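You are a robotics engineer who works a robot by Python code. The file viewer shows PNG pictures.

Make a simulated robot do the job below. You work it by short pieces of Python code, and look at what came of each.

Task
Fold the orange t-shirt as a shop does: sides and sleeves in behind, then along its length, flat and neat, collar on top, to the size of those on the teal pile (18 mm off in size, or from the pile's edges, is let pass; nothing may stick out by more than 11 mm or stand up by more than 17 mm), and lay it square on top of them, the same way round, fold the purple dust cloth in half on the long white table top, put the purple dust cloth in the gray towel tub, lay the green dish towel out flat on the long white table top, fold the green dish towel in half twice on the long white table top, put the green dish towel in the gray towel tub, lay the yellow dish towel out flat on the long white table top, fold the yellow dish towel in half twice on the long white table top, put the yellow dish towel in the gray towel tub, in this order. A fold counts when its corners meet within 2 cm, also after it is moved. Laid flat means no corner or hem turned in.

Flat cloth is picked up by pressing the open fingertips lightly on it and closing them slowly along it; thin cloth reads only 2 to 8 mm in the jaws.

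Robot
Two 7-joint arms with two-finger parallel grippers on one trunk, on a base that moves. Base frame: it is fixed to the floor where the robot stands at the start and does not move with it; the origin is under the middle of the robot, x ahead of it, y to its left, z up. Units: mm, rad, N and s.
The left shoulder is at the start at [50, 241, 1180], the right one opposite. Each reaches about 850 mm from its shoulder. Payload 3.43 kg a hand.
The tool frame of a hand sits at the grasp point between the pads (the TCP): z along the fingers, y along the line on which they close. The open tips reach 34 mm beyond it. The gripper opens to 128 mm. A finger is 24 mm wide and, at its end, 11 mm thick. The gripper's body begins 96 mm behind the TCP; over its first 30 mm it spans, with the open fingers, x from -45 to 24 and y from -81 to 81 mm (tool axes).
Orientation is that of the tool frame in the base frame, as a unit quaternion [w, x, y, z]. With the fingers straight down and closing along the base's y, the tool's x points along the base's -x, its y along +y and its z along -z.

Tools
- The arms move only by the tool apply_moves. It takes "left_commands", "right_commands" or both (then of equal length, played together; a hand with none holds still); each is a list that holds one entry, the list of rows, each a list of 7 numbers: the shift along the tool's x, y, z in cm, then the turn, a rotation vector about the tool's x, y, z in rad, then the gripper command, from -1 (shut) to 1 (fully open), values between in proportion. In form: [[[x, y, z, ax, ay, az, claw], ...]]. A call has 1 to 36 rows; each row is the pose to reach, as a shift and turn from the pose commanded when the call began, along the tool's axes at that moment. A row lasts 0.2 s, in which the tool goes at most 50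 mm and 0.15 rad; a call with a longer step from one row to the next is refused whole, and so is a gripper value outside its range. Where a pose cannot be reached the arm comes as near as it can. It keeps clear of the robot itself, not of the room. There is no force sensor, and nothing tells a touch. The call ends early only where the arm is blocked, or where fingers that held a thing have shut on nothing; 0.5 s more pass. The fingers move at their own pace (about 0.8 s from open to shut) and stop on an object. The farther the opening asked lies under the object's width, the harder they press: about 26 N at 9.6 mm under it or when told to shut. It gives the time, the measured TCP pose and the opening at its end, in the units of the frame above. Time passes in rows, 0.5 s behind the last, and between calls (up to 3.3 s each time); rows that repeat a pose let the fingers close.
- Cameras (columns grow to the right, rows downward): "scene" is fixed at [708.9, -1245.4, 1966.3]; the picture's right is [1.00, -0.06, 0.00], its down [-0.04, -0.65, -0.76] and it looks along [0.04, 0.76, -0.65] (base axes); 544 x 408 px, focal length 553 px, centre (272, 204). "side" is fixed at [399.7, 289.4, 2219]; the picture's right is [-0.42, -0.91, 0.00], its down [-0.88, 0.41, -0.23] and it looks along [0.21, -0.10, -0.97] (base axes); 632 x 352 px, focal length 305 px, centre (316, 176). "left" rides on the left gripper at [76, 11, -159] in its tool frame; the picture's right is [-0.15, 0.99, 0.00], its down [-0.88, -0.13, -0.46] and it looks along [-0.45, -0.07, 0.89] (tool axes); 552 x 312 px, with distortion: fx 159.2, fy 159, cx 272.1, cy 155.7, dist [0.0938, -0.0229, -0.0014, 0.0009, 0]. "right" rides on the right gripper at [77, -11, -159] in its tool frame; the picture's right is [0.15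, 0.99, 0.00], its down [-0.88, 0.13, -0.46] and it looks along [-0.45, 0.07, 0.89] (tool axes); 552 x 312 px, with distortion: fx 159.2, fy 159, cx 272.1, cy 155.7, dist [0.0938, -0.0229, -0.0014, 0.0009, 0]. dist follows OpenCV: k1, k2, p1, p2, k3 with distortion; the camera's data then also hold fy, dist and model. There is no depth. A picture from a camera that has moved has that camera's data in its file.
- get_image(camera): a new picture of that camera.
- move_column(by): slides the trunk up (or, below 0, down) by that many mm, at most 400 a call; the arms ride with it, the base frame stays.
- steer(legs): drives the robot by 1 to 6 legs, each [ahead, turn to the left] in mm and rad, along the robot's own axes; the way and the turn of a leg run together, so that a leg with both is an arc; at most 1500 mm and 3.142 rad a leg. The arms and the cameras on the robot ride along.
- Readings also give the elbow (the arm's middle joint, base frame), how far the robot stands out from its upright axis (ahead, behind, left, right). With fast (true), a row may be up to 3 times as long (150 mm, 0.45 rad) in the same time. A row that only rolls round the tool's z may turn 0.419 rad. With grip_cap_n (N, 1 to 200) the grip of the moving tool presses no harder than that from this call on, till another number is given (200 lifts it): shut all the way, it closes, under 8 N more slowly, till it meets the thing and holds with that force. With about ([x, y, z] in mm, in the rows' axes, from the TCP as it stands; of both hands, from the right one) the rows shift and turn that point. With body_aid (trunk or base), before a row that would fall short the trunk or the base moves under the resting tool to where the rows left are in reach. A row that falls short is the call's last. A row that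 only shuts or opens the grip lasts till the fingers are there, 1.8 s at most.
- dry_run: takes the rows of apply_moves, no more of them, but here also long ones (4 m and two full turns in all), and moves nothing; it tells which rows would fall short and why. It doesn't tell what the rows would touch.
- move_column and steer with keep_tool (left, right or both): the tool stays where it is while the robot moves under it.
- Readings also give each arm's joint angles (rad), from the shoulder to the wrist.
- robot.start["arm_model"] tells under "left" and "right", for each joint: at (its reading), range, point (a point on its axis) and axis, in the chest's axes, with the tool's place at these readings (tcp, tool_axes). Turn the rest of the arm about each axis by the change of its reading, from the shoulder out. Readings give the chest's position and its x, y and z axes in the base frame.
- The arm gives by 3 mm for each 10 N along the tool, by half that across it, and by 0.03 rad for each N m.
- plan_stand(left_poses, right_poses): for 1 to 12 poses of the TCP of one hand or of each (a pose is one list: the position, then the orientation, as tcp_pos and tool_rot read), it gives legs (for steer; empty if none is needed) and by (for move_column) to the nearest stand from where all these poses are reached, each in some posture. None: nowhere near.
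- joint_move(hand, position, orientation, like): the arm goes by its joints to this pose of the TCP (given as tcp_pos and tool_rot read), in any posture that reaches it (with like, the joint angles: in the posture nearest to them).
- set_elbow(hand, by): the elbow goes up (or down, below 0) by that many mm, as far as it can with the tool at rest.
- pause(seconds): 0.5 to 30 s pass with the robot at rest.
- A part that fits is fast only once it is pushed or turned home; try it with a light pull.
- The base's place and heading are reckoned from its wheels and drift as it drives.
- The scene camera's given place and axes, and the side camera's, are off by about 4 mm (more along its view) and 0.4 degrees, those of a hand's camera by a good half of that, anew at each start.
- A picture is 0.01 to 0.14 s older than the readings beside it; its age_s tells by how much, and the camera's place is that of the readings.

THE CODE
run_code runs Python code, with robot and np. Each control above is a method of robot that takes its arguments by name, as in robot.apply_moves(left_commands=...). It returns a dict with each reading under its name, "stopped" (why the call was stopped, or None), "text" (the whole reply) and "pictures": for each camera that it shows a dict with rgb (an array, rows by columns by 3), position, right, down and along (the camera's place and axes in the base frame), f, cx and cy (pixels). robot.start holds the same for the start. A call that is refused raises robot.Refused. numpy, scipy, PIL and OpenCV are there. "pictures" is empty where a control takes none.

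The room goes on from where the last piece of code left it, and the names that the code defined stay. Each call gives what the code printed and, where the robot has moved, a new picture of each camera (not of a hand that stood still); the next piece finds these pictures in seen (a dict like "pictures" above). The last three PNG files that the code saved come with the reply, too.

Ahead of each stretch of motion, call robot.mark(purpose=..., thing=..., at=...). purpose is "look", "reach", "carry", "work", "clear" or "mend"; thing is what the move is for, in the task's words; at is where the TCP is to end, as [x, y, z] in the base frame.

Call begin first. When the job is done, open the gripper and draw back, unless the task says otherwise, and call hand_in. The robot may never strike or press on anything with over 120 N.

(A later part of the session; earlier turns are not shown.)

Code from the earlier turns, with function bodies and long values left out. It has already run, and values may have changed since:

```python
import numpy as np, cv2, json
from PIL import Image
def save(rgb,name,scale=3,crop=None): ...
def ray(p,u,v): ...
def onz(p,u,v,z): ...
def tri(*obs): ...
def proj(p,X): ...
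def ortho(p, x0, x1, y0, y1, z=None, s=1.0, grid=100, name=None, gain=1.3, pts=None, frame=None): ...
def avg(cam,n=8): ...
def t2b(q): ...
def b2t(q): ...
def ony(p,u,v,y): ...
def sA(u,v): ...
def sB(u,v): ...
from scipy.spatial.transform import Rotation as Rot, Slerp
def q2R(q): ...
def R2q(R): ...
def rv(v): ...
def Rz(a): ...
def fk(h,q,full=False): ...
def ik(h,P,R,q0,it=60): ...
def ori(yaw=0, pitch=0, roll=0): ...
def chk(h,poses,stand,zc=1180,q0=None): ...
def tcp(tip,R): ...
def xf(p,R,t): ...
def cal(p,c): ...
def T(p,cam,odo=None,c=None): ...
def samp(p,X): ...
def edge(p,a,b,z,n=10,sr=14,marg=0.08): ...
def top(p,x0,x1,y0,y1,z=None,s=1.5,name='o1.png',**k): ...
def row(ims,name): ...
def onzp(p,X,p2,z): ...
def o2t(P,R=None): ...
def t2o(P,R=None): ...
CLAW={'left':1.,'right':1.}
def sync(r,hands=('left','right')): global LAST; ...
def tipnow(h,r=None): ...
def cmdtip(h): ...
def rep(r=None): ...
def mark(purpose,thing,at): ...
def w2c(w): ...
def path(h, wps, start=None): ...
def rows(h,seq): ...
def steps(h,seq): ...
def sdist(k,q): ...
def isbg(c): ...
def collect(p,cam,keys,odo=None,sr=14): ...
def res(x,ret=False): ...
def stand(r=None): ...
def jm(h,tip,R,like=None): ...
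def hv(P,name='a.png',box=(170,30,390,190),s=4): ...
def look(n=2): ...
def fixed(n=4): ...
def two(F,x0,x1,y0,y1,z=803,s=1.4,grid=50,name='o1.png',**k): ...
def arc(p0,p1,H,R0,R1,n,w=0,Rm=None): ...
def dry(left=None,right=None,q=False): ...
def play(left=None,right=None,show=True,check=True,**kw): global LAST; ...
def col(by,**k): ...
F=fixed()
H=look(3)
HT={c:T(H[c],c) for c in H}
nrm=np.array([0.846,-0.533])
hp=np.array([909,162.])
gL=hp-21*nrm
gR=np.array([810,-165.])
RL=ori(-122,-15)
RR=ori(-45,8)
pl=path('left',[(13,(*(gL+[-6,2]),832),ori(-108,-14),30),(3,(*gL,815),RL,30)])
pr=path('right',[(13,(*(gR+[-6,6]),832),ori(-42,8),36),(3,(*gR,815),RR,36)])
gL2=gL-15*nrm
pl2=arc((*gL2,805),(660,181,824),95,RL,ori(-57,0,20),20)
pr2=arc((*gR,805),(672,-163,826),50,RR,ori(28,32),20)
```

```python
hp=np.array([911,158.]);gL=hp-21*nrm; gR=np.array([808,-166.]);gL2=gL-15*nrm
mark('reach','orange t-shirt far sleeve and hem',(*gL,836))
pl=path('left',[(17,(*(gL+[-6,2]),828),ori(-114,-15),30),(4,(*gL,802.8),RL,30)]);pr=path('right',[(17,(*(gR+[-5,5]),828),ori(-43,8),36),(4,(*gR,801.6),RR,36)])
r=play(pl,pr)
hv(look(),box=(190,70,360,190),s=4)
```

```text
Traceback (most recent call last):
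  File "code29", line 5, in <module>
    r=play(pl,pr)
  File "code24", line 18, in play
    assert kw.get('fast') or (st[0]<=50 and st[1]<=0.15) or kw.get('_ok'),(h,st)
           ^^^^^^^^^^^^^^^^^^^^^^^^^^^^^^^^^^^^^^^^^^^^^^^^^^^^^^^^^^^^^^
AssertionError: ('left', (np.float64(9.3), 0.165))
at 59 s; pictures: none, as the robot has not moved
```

```python
def retime(sq,lp=46,lr=0.142):
    n=len(next(iter(sq.values())));cost=np.ones(n);full={}
    for h,s in sq.items():
        P,R=cmdtip(h);f=[(P,R,(CLAW[h]+1)*64)]+s;full[h]=f
        for i in range(n):
            a,b=f[i],f[i+1]
            cost[i]=max(cost[i],np.linalg.norm((a[0]-34*a[1][:,2])-(b[0]-34*b[1][:,2]))/lp,Rot.from_matrix(a[1].T@b[1]).magnitude()/lr)
    if cost.max()<=1: return sq
    c=np.r_[0,np.cumsum(cost)];m=int(np.ceil(c[-1]));u=np.interp(np.linspace(0,c[-1],m+1)[1:],c,np.arange(n+1));out={}
    for h,f in full.items():
        P=np.array([x[0] for x in f]);W=np.array([x[2] for x in f]);RR=Slerp(np.arange(n+1),Rot.from_matrix([x[1] for x in f]))(np.clip(u,0,n)).as_matrix()
        out[h]=[(np.array([np.interp(t,np.arange(n+1),P[:,k]) for k in range(3)]),RR[i],np.interp(t,np.arange(n+1),W)) for i,t in enumerate(u)]
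    return out
_play=play
def play(left=None,right=None,**kw):
    sq={h:s for h,s in(('left',left),('right',right)) if s};n=max(len(s) for s in sq.values())
    sq={h:s+[s[-1]]*(n-len(s)) for h,s in sq.items()}
    if not kw.get('fast'): sq=retime(sq)
    return _play(sq.get('left'),sq.get('right'),**kw)
r=play(pl,pr)
hv(look(),box=(190,70,360,190),s=4)
```

```text
t 64.2 stopped None | base [227.   9.] -6.4 chest z 1214.4
  left tip [893.1 169.8 806. ] err [-0.2  0.7  3.2] w 30.0 q [ 1.43  0.2  -1.93  0.69  1.5  -1.24 -1.44] elb [ 610.  251. 1165.]
  right tip [ 807.8 -165.   804. ] err [-0.2  1.   2.4] w 35.5 q [ 1.49  0.14 -1.98  0.94 -1.52  1.17 -1.64] elb [ 552. -298. 1181.]
at 64 s; pictures: scene, right, left, side, a.png
```

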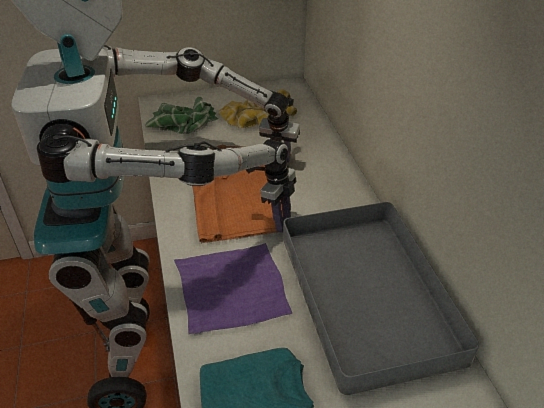

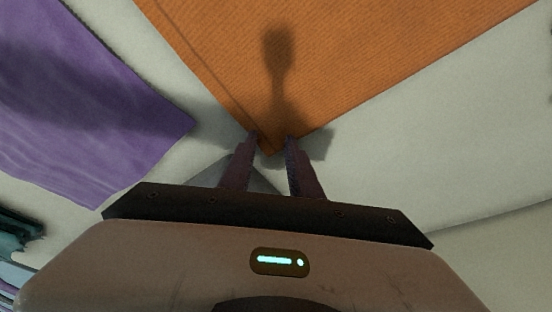

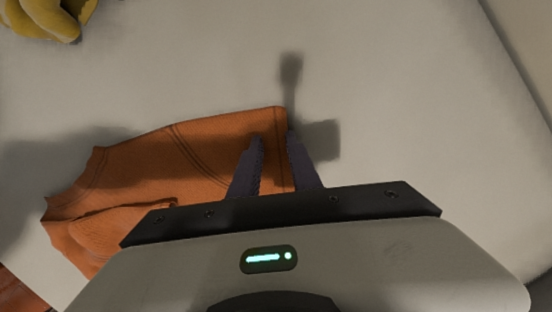

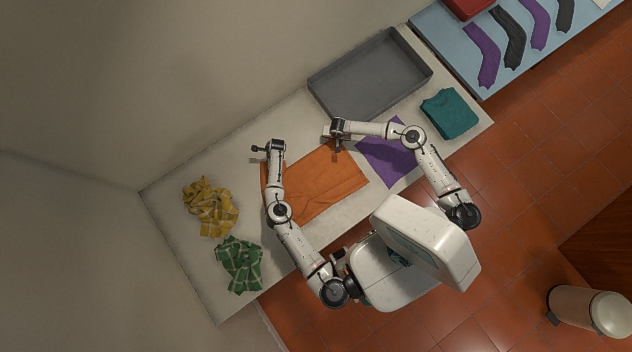

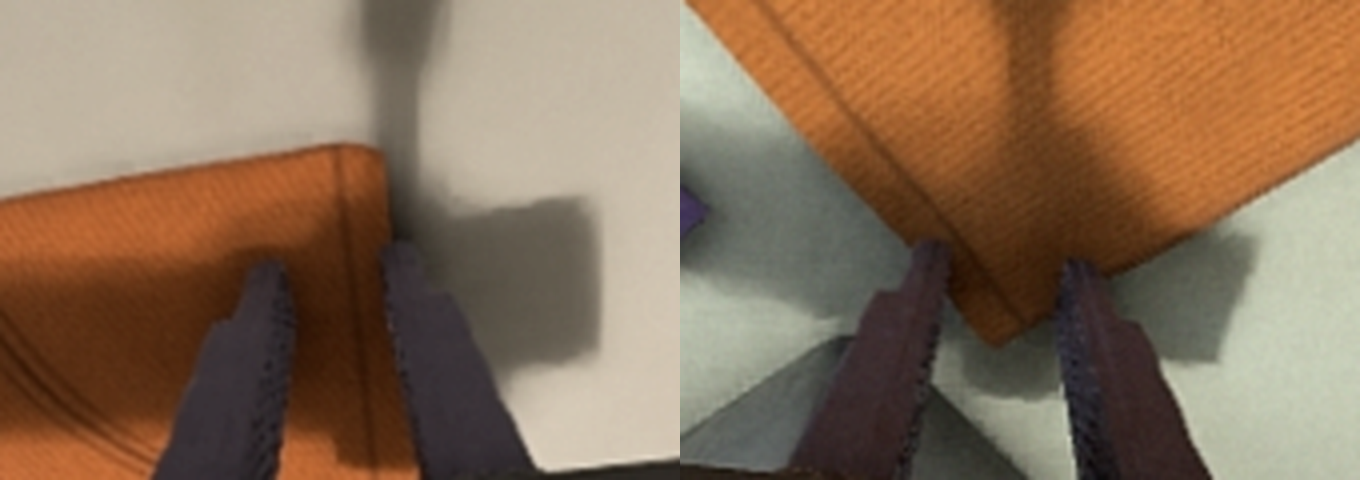

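```python
mark('work','orange t-shirt far side',(*gL2,836))
gL2=gL-12*nrm;gR2=gR+[-4,4]
def lin(h,n,p1,R1=None,w1=None,start=None):
    P,R=start[:2] if start else cmdtip(h);w=start[2] if start else (CLAW[h]+1)*64
    R1=R if R1 is None else R1;w1=w if w1 is None else w1;p1=P if p1 is None else np.array(p1,float)
    sl=Slerp([0,1],Rot.from_matrix([R,R1]))
    return [(P+(p1-P)*i/n,sl(i/n).as_matrix(),w+(w1-w)*i/n) for i in range(1,n+1)]
pl=lin('left',7,(*gL2,803.5),None,0);pl+=[pl[-1]]*2
pr=lin('right',7,(*gR2,802),None,0);pr+=[pr[-1]]*2
r=play(pl,pr)
hv(look(),box=(190,70,360,190),s=4)
F=fixed();two(F,500,980,-230,370,s=1.2)
```

```text
t 66.3 stopped None | base [227.   9.] -6.4 chest z 1214.3
  left tip [883.1 175.8 806.1] err [0.1 0.2 2.6] w 4.6 q [ 1.45  0.26 -1.93  0.81  1.48 -1.24 -1.39] elb [ 610.  271. 1170.]
  right tip [ 804.9 -162.2  804.1] err [ 0.9 -0.2  2.1] w 3.1 q [ 1.5   0.15 -1.99  0.98 -1.54  1.16 -1.6 ] elb [ 551. -299. 1183.]
at 66 s; pictures: scene, right, left, side, a.png, o1.png
```

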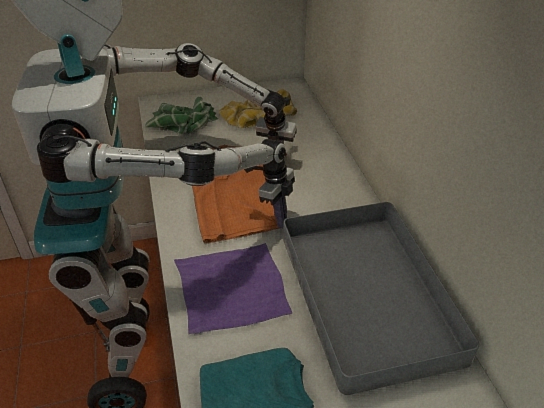

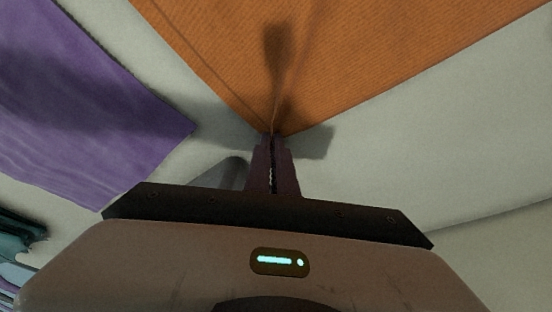

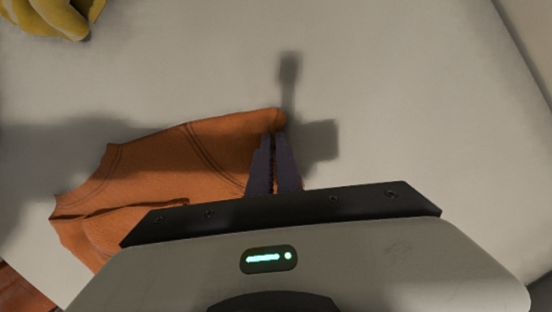

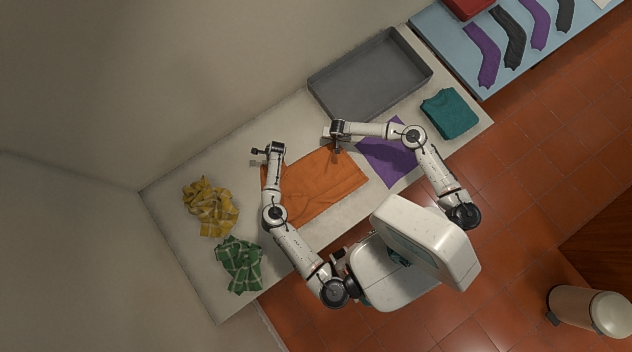

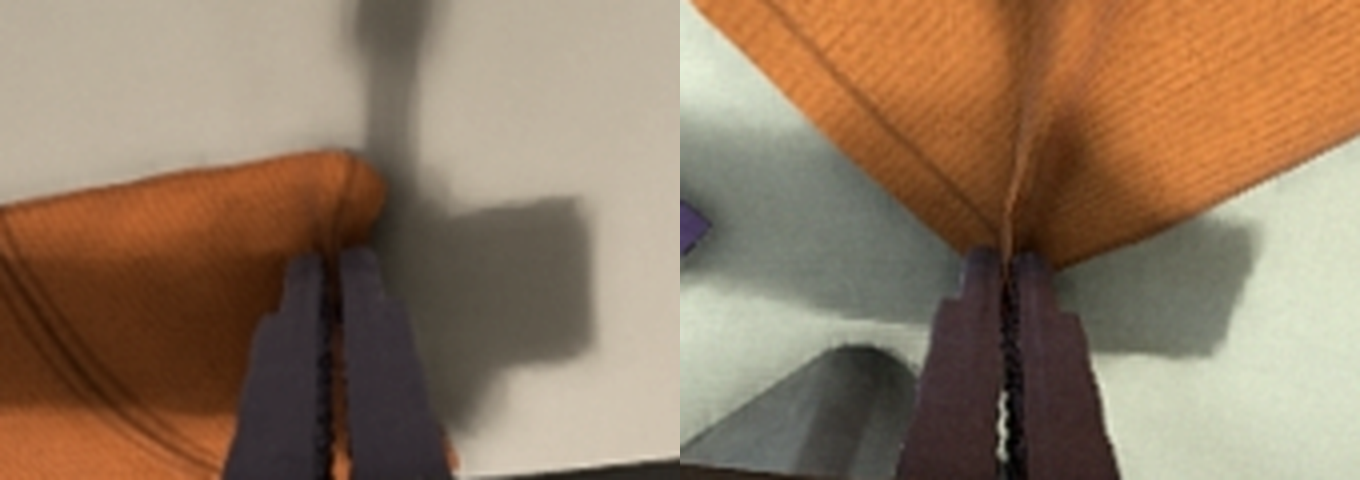

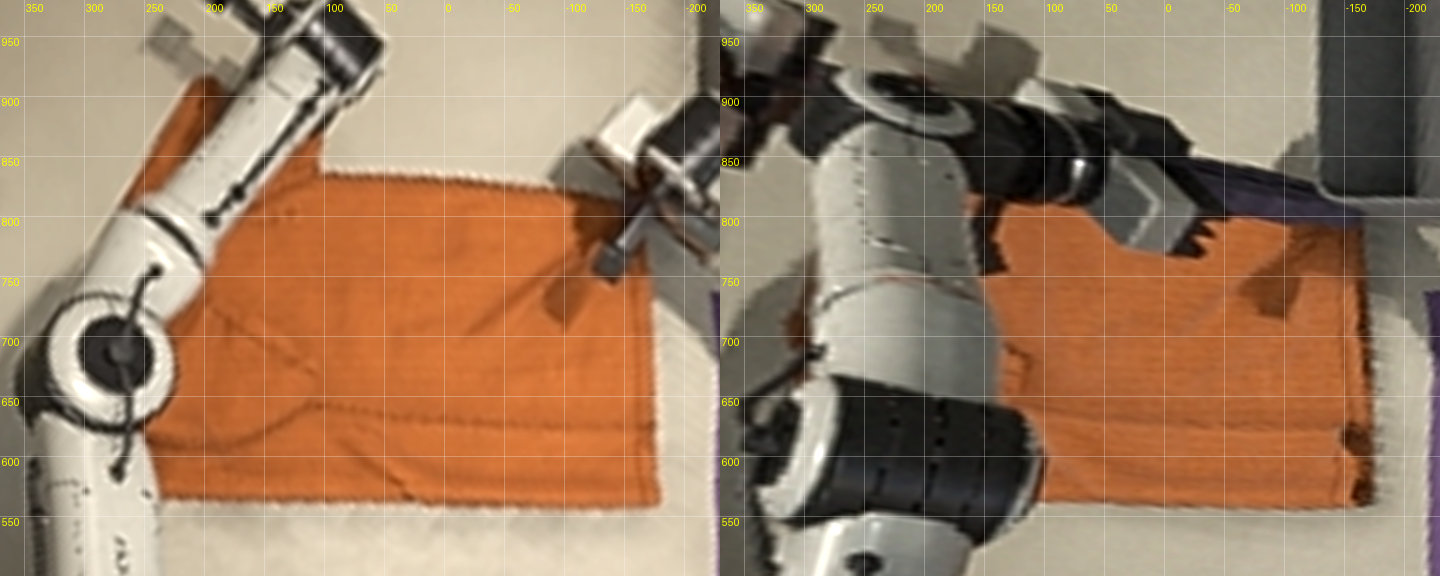

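```python
mark('work','orange t-shirt far side',(665,178,858))
pl=arc((*gL2,806),(668,178,826),92,RL,ori(-57,0,20),20);pr=arc((*gR2,804),(700,-162,826),40,RR,ori(28,32),20)
r=play(pl,pr)
F=fixed();H=look(3);HT={c:T(H[c],c) for c in H}
two(F,520,820,-230,370)
row([top(HT['left'],520,820,20,340,z=810,s=2,name='ret',grid=50),top(HT['right'],520,820,-220,140,z=810,s=2,name='ret',grid=50)],'o2.png')
```

```text
t 70.9 stopped None | base [227.   9.] -6.4 chest z 1214.9
  left tip [667.4 178.5 827.2] err [-0.6  0.5  1.2] w 4.3 q [ 1.57  0.7  -2.06  2.11  1.01 -1.37  0.67] elb [ 571.  399. 1206.]
  right tip [ 699.7 -162.5  826.6] err [-0.3 -0.5  0.6] w 3.1 q [ 1.6   0.75 -2.16  2.   -2.38  0.69 -2.05] elb [ 463. -462. 1211.]
at 71 s; pictures: scene, right, left, side, o1.png, o2.png
```

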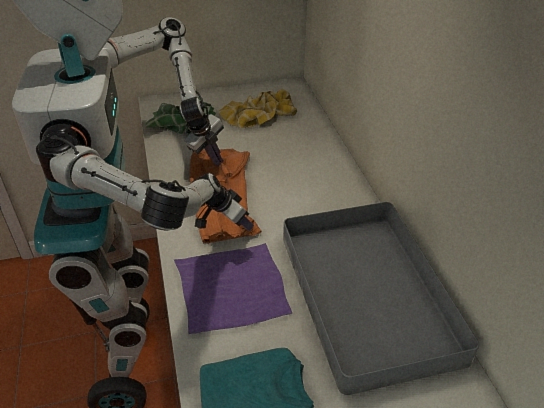

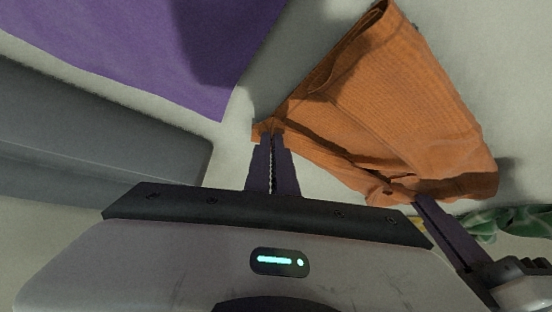

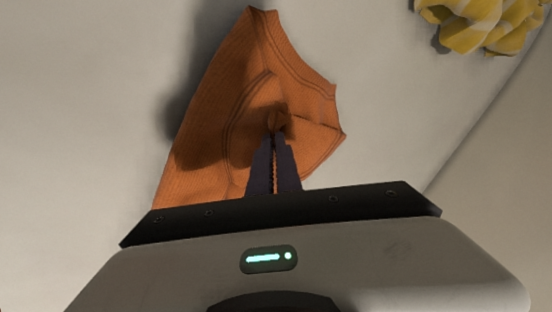

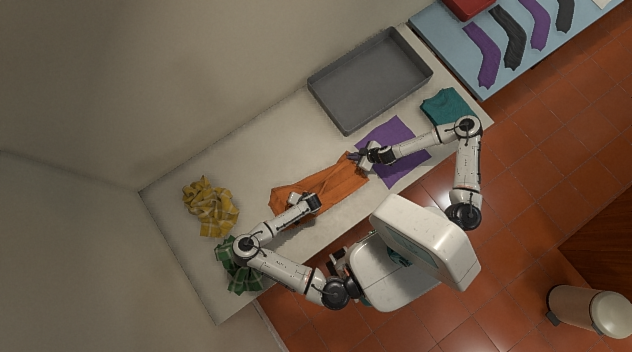

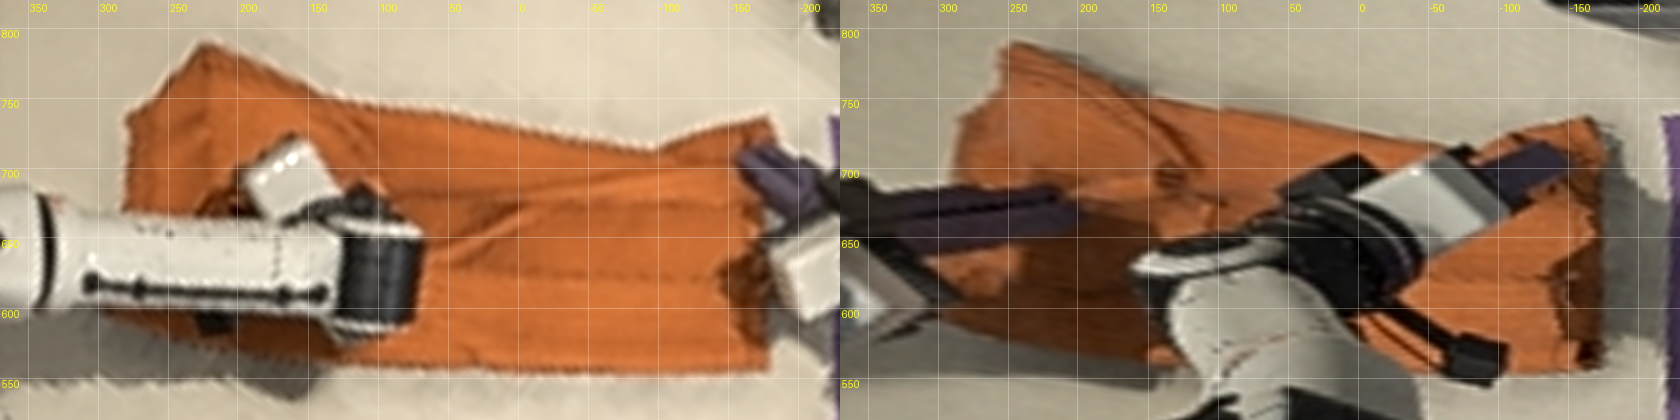

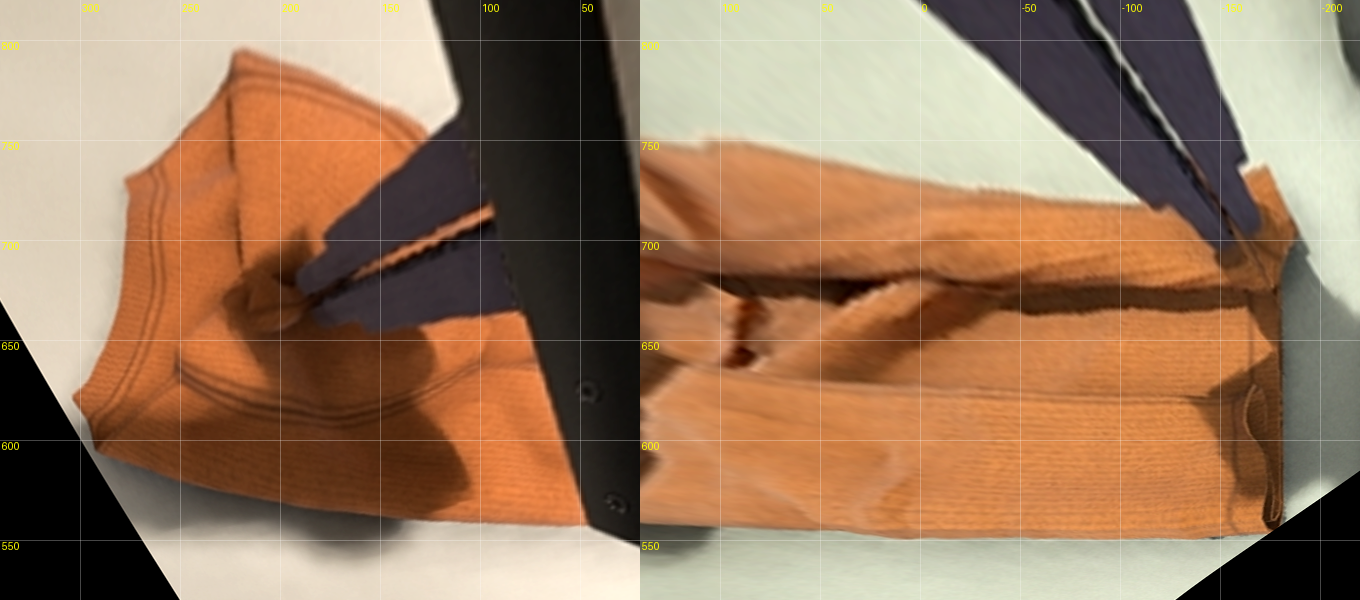

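```python
mark('mend','orange t-shirt far side',(893,190,845))
pl=arc((668,178,826),(895,192,813),100,ori(-57,0,20),RL,18);pr=arc((700,-162,826),(812,-168,811),42,ori(28,32),RR,18)
r=play(pl,pr)
F=fixed();H=look(3);HT={c:T(H[c],c) for c in H}
two(F,520,950,-230,370)
```

```text
t 75.3 stopped None | base [227.   9.] -6.4 chest z 1216.6
  left tip [894.4 192.4 814.6] err [-0.6  0.4  1.6] w 4.2 q [ 1.46  0.27 -1.94  0.76  1.51 -1.24 -1.44] elb [ 610.  273. 1175.]
  right tip [ 811.3 -167.3  811.4] err [-0.7  0.7  0.4] w 3.1 q [ 1.47  0.16 -1.92  0.95 -1.58  1.2  -1.64] elb [ 550. -302. 1179.]
at 75 s; pictures: scene, right, left, side, o1.png
```

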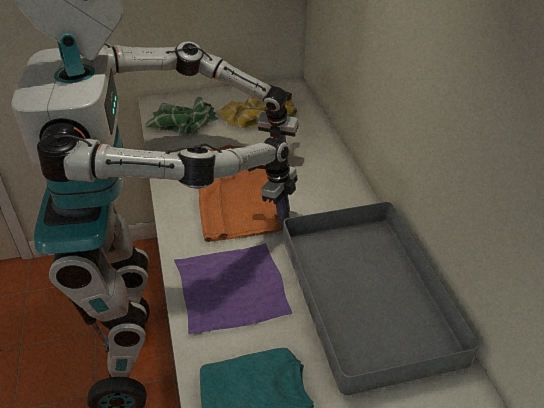

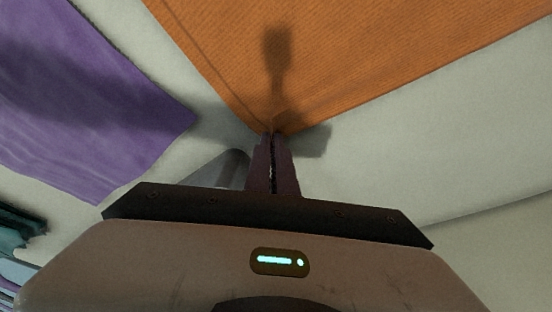

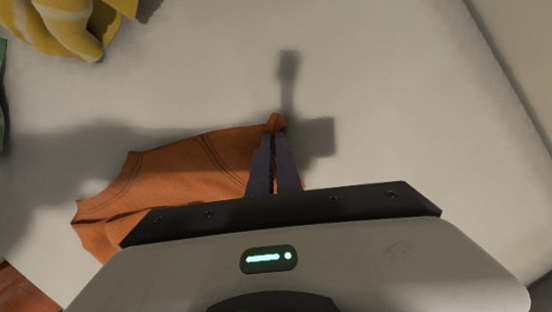

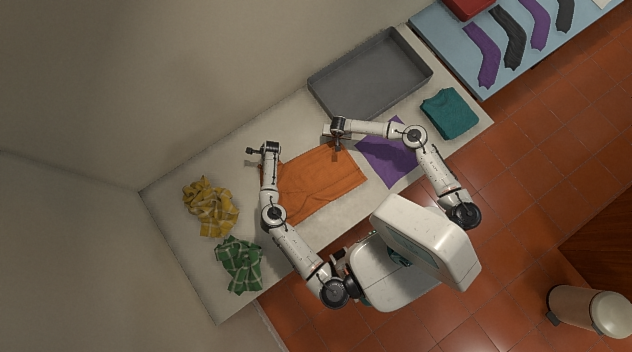

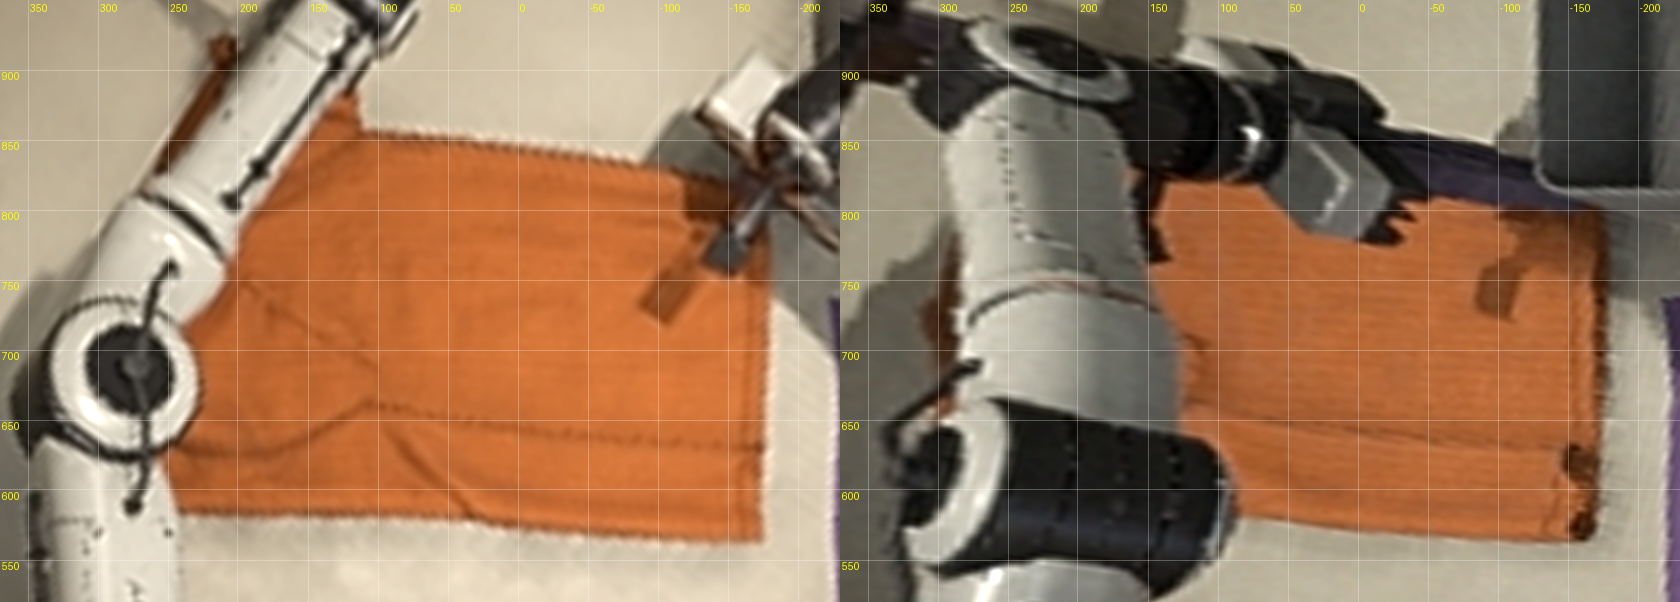

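```python
rep()
F=fixed();H=look(3);HT={c:T(H[c],c) for c in H}
row([top(HT['left'],540,950,60,350,z=805,s=1.6,name='ret',grid=50),top(HT['right'],540,950,-220,150,z=805,s=1.6,name='ret',grid=50)],'o2.png')
print(edge(F['side'],(565,-170),(585,230),806,n=10,sr=16,marg=0.02)[:,:2].round())
```

```text
t 75.3 stopped None | base [227.   9.] -6.4 chest z 1216.6
  left tip [894.4 192.4 814.6] err [-0.6  0.4  1.6] w 4.2 q [ 1.46  0.27 -1.94  0.76  1.51 -1.24 -1.44] elb [ 610.  273. 1175.]
  right tip [ 811.3 -167.3  811.4] err [-0.7  0.7  0.4] w 3.1 q [ 1.47  0.16 -1.92  0.95 -1.58  1.2  -1.64] elb [ 550. -302. 1179.]
[[ 562. -162.]
 [ 563. -119.]
 [ 565.  -76.]
 [ 568.  -34.]
 [ 572.    9.]
 [ 578.   51.]
 [ 580.   94.]
 [ 580.  137.]
 [ 580.  179.]
 [ 582.  222.]]
at 75 s; pictures: o2.png
```

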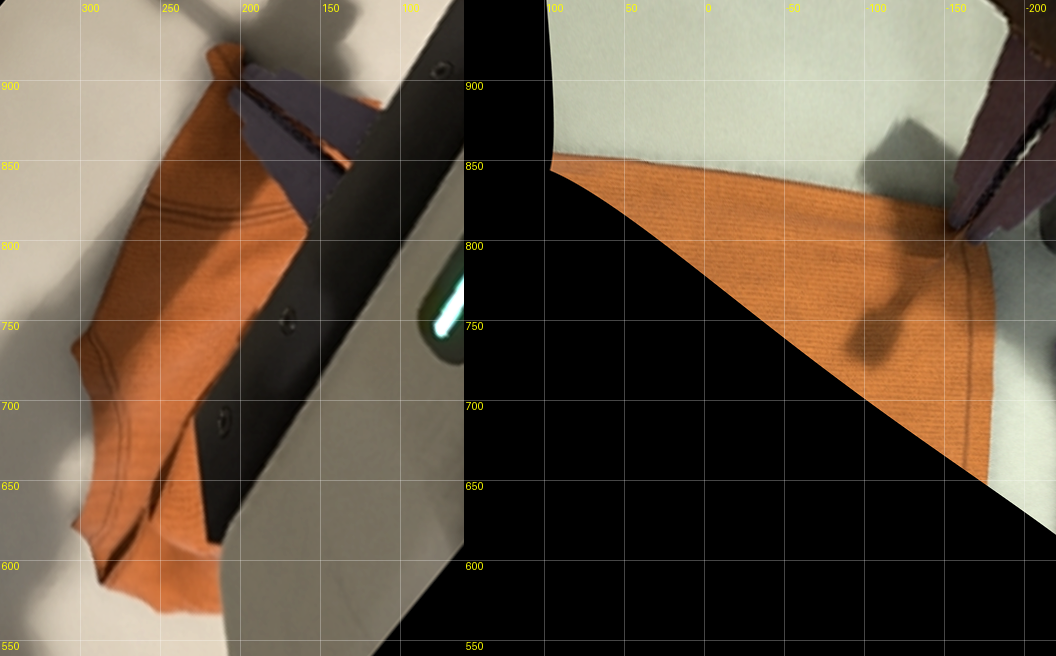

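```python
mark('work','orange t-shirt far side',(678,200,858))
Rm=ori(-90,-28,5);Re=ori(-60,-8,22)
PL=arc((895,192,813),(680,203,828),104,RL,Re,22,Rm=Rm);PR=arc((812,-168,811),(712,-165,828),40,RR,ori(25,32),22)
r=play(PL[:13],PR[:13])
F=fixed();H=look(3);HT={c:T(H[c],c) for c in H}
two(F,520,900,-230,370,s=1.3)
row([top(HT['left'],540,900,60,350,z=805,s=1.6,name='ret',grid=50),top(HT['right'],540,900,-220,150,z=805,s=1.6,name='ret',grid=50)],'o2.png')
```

```text
t 78.3 stopped None | base [227.   9.] -6.4 chest z 1215.7
  left tip [754.3 199.  921.7] err [-1.1 -0.1  1.5] w 4.0 q [ 1.77  0.5  -2.01  1.64  1.45 -1.58 -0.2 ] elb [ 593.  344. 1263.]
  right tip [ 746.6 -165.8  859.9] err [-0.5  0.2  0.4] w 3.1 q [ 1.66  0.57 -2.04  1.82 -2.04  0.94 -1.8 ] elb [ 500. -419. 1230.]
at 79 s; pictures: scene, right, left, side, o1.png, o2.png
```

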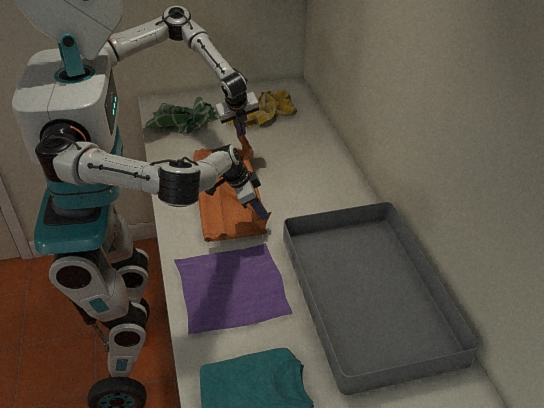

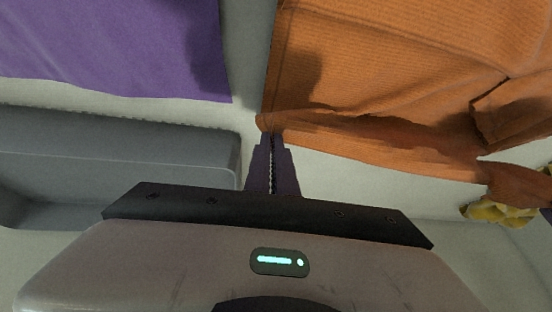

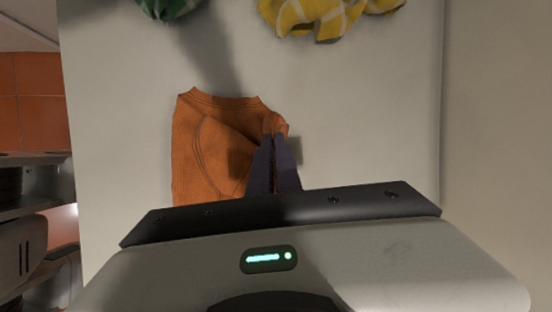

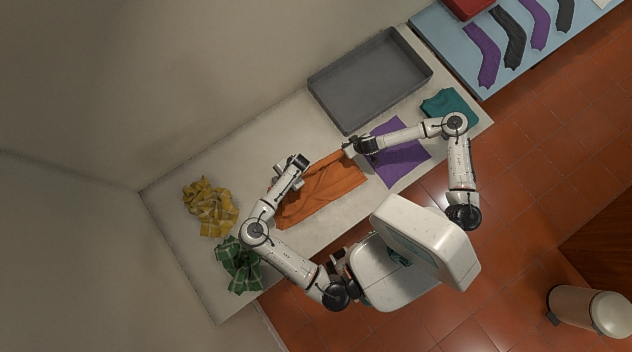

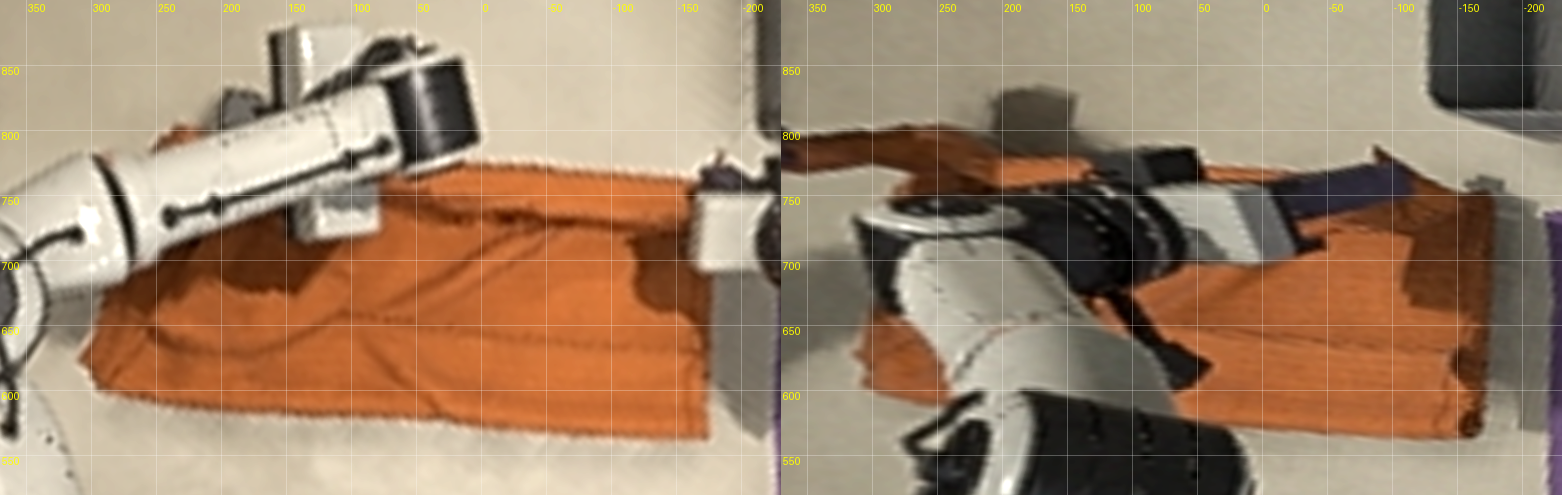

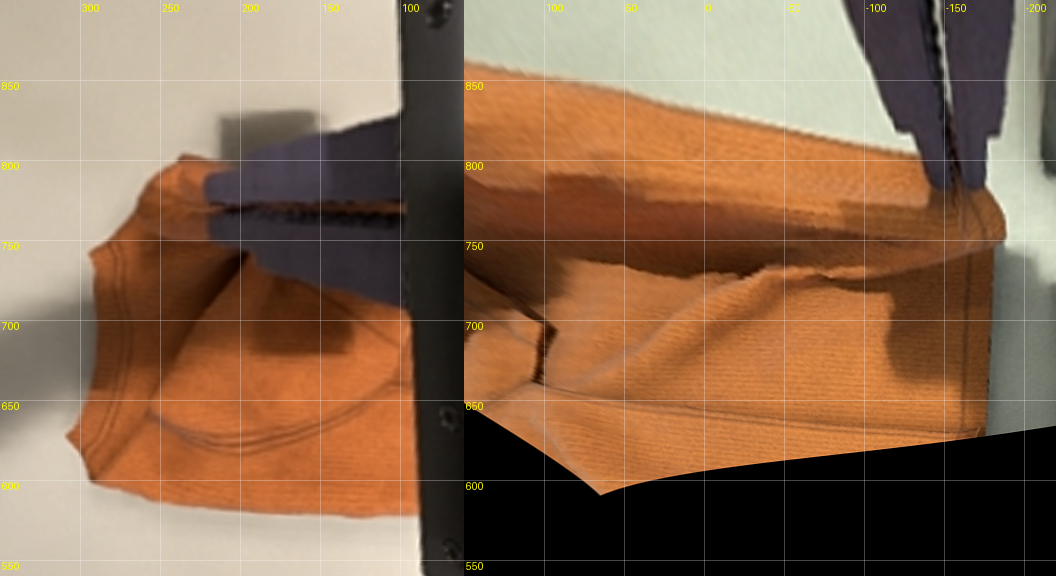

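```python
mark('work','orange t-shirt far side',(675,212,858))
pl=path('left',[(4,(712,209,905),ori(-74,-20,12),0),(6,(672,213,832),Re,0)])
pr=path('right',[(4,(728,-170,850),ori(12,28),0),(6,(714,-171,830),ori(25,32),0)])
r=play(pl,pr)
F=fixed();H=look(3);HT={c:T(H[c],c) for c in H}
two(F,520,850,-230,370,s=1.3)
row([top(HT['left'],540,850,60,350,z=808,s=1.8,name='ret',grid=50),top(HT['right'],540,850,-220,150,z=808,s=1.8,name='ret',grid=50)],'o2.png')
```

```text
t 81.5 stopped None | base [227.   9.] -6.4 chest z 1214.5
  left tip [671.4 211.3 833.2] err [-0.6 -1.7  1.2] w 4.0 q [ 1.64  0.69 -2.13  2.08  1.07 -1.4   0.56] elb [ 574.  396. 1222.]
  right tip [ 713.2 -168.2  830.3] err [-0.8  2.8  0.3] w 3.3 q [ 1.62  0.74 -2.17  1.98 -2.38  0.69 -2.  ] elb [ 466. -458. 1215.]
at 82 s; pictures: scene, right, left, side, o1.png, o2.png
```

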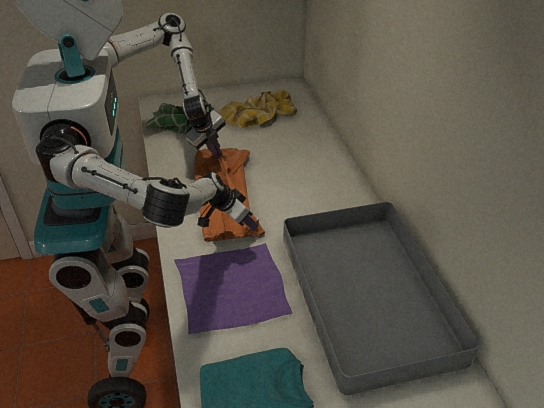

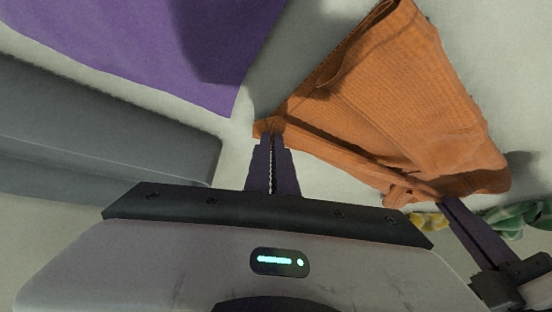

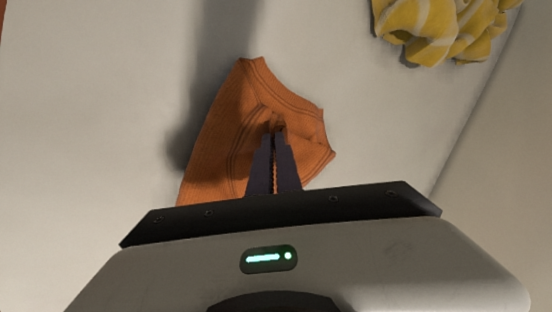

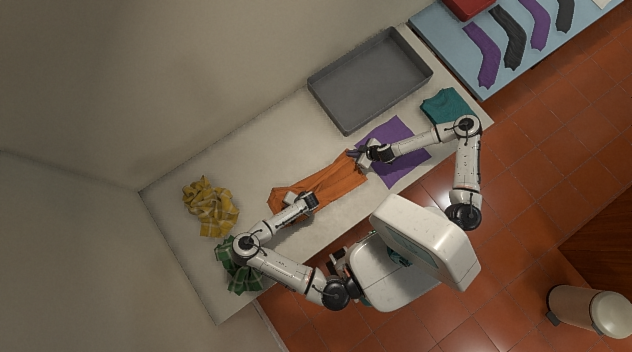

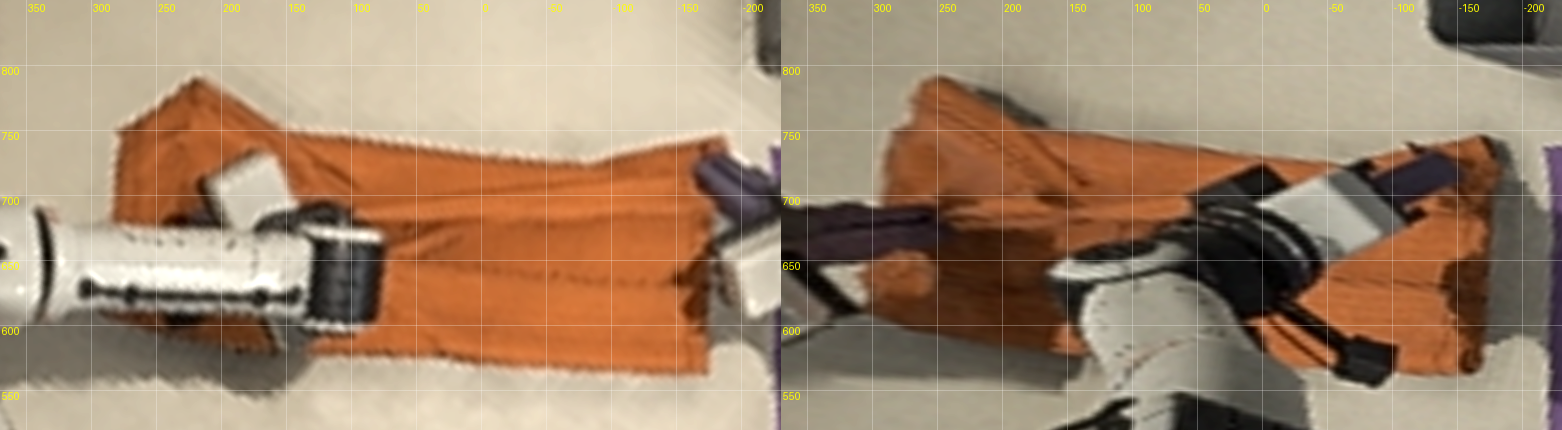

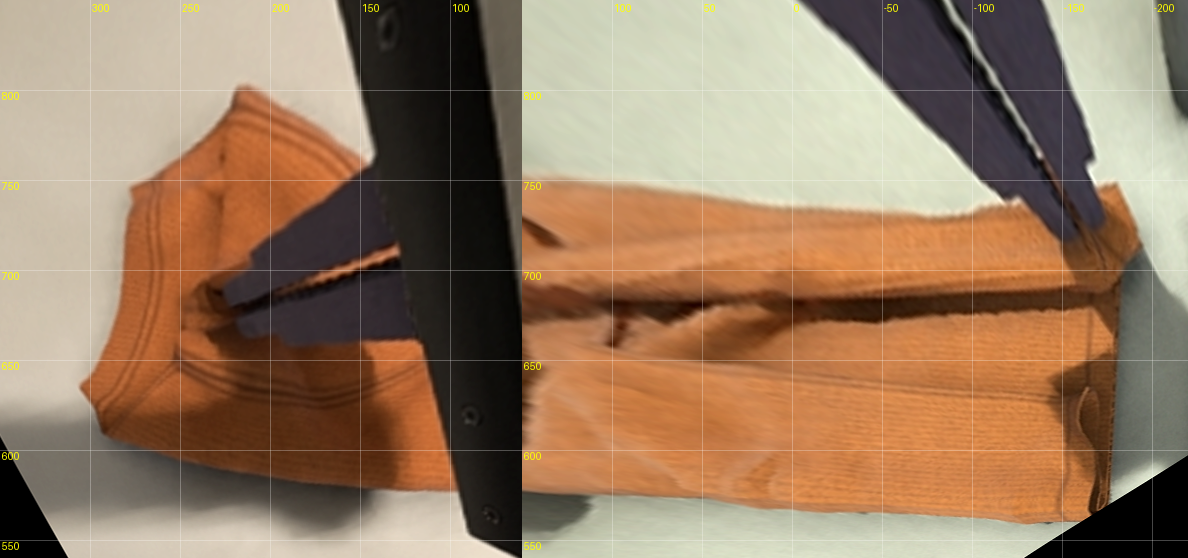

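```python
mark('mend','orange t-shirt far side',(895,190,845))
pl=arc((672,206,832),(897,191,812),100,Re,RL,18);pr=arc((714,-166,830),(812,-166,810),42,ori(25,32),RR,18)
pl+=path('left',[(3,(899,190,812),RL,26),(4,(880,200,850),ori(-104,-6),30)],start=pl[-1])
pr+=path('right',[(3,(812,-166,810),RR,26),(4,(812,-160,845),ori(-70,0),28)],start=pr[-1])
r=play(pl,pr)
F=fixed();H=look(3);HT={c:T(H[c],c) for c in H}
two(F,520,980,-230,370,s=1.3)
row([top(HT['left'],540,980,60,350,z=804,s=1.6,name='ret',grid=50),top(HT['right'],540,980,-220,150,z=804,s=1.6,name='ret',grid=50)],'o2.png')
```

```text
t 87.5 stopped None | base [227.   9.] -6.4 chest z 1214.9
  left tip [880.3 200.4 851.3] err [0.3 0.4 1.3] w 29.8 q [ 1.51  0.35 -1.86  0.76  1.66 -1.34 -1.28] elb [ 609.  296. 1192.]
  right tip [ 811.7 -159.7  845. ] err [-0.3  0.3  0. ] w 29.2 q [ 1.49  0.14 -1.83  0.81 -1.44  1.32 -1.37] elb [ 552. -296. 1186.]
at 88 s; pictures: scene, right, left, side, o1.png, o2.png
```

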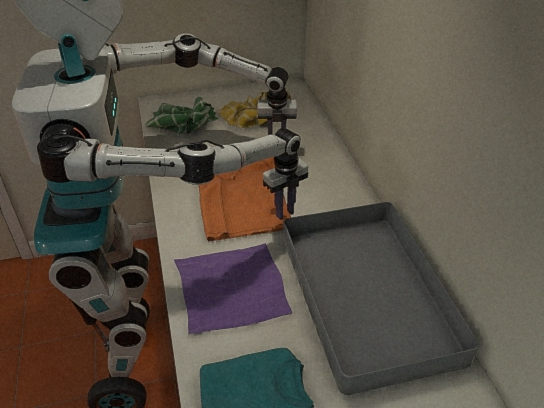

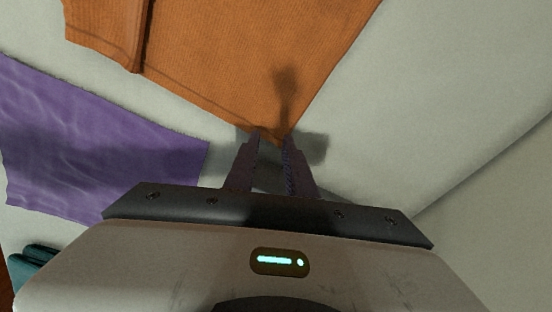

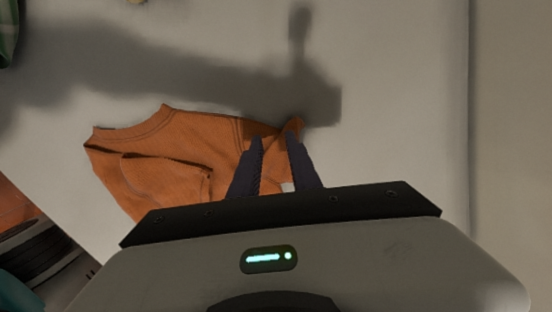

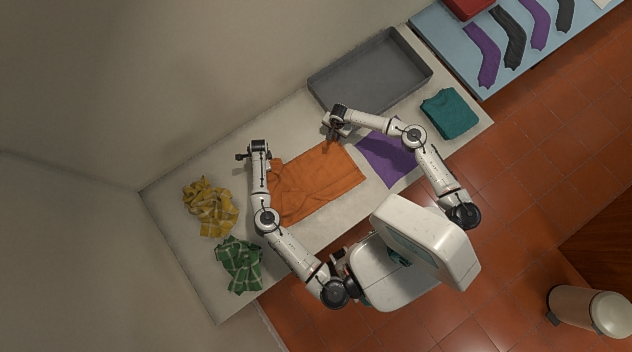

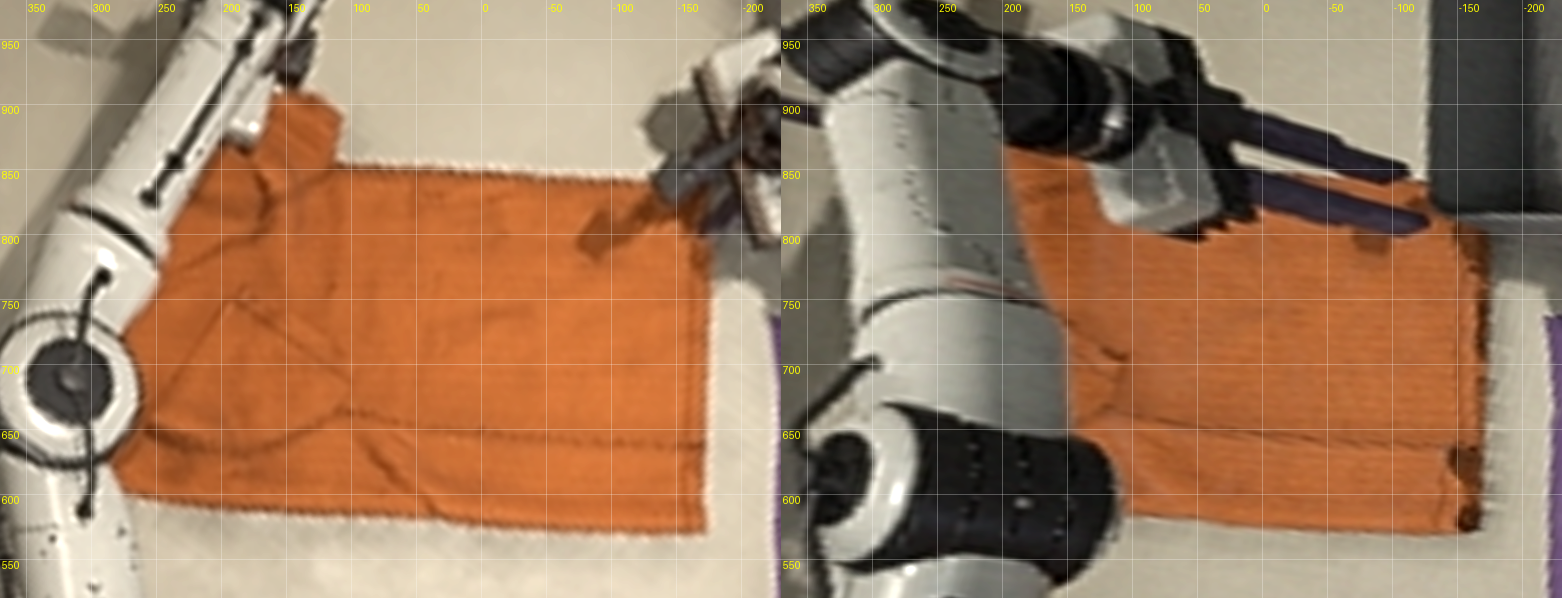

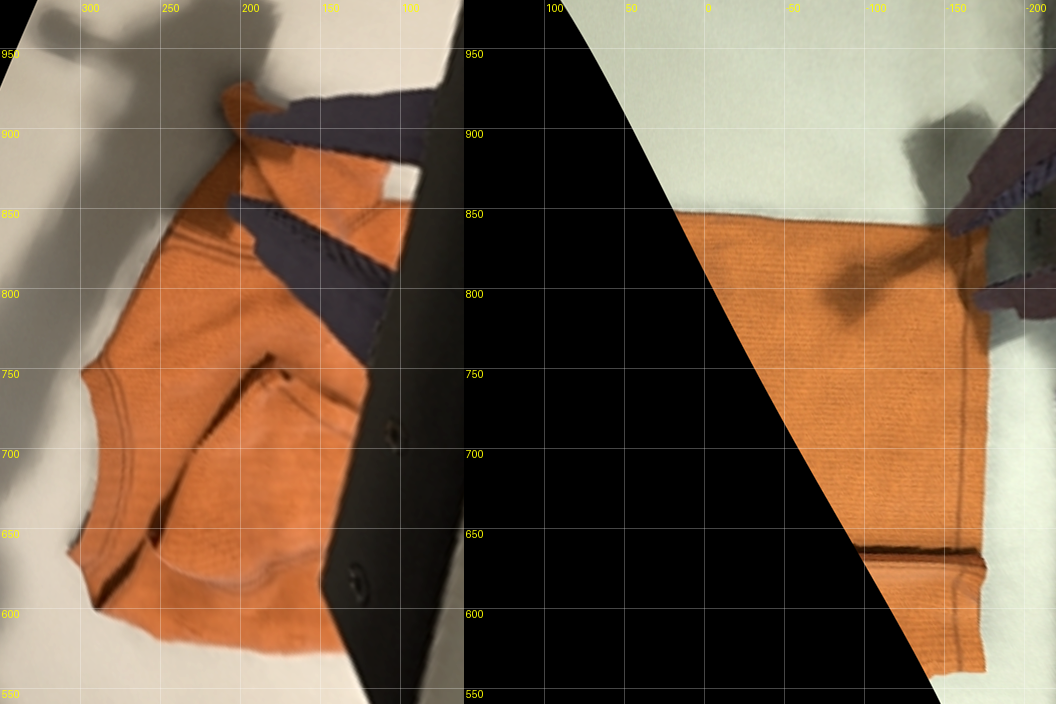

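```python
H=look(6);F=fixed(6)
a=Image.fromarray(np.clip(H['left']['rgb']*1.6,0,255).astype(np.uint8)).crop((150,85,340,205)).resize((1140,720),Image.LANCZOS)
b=top(F['side'],700,980,70,300,z=806,s=2.6,name='ret',grid=50)
row([a,b],'a.png')
```

```text
at 88 s; pictures: a.png
```

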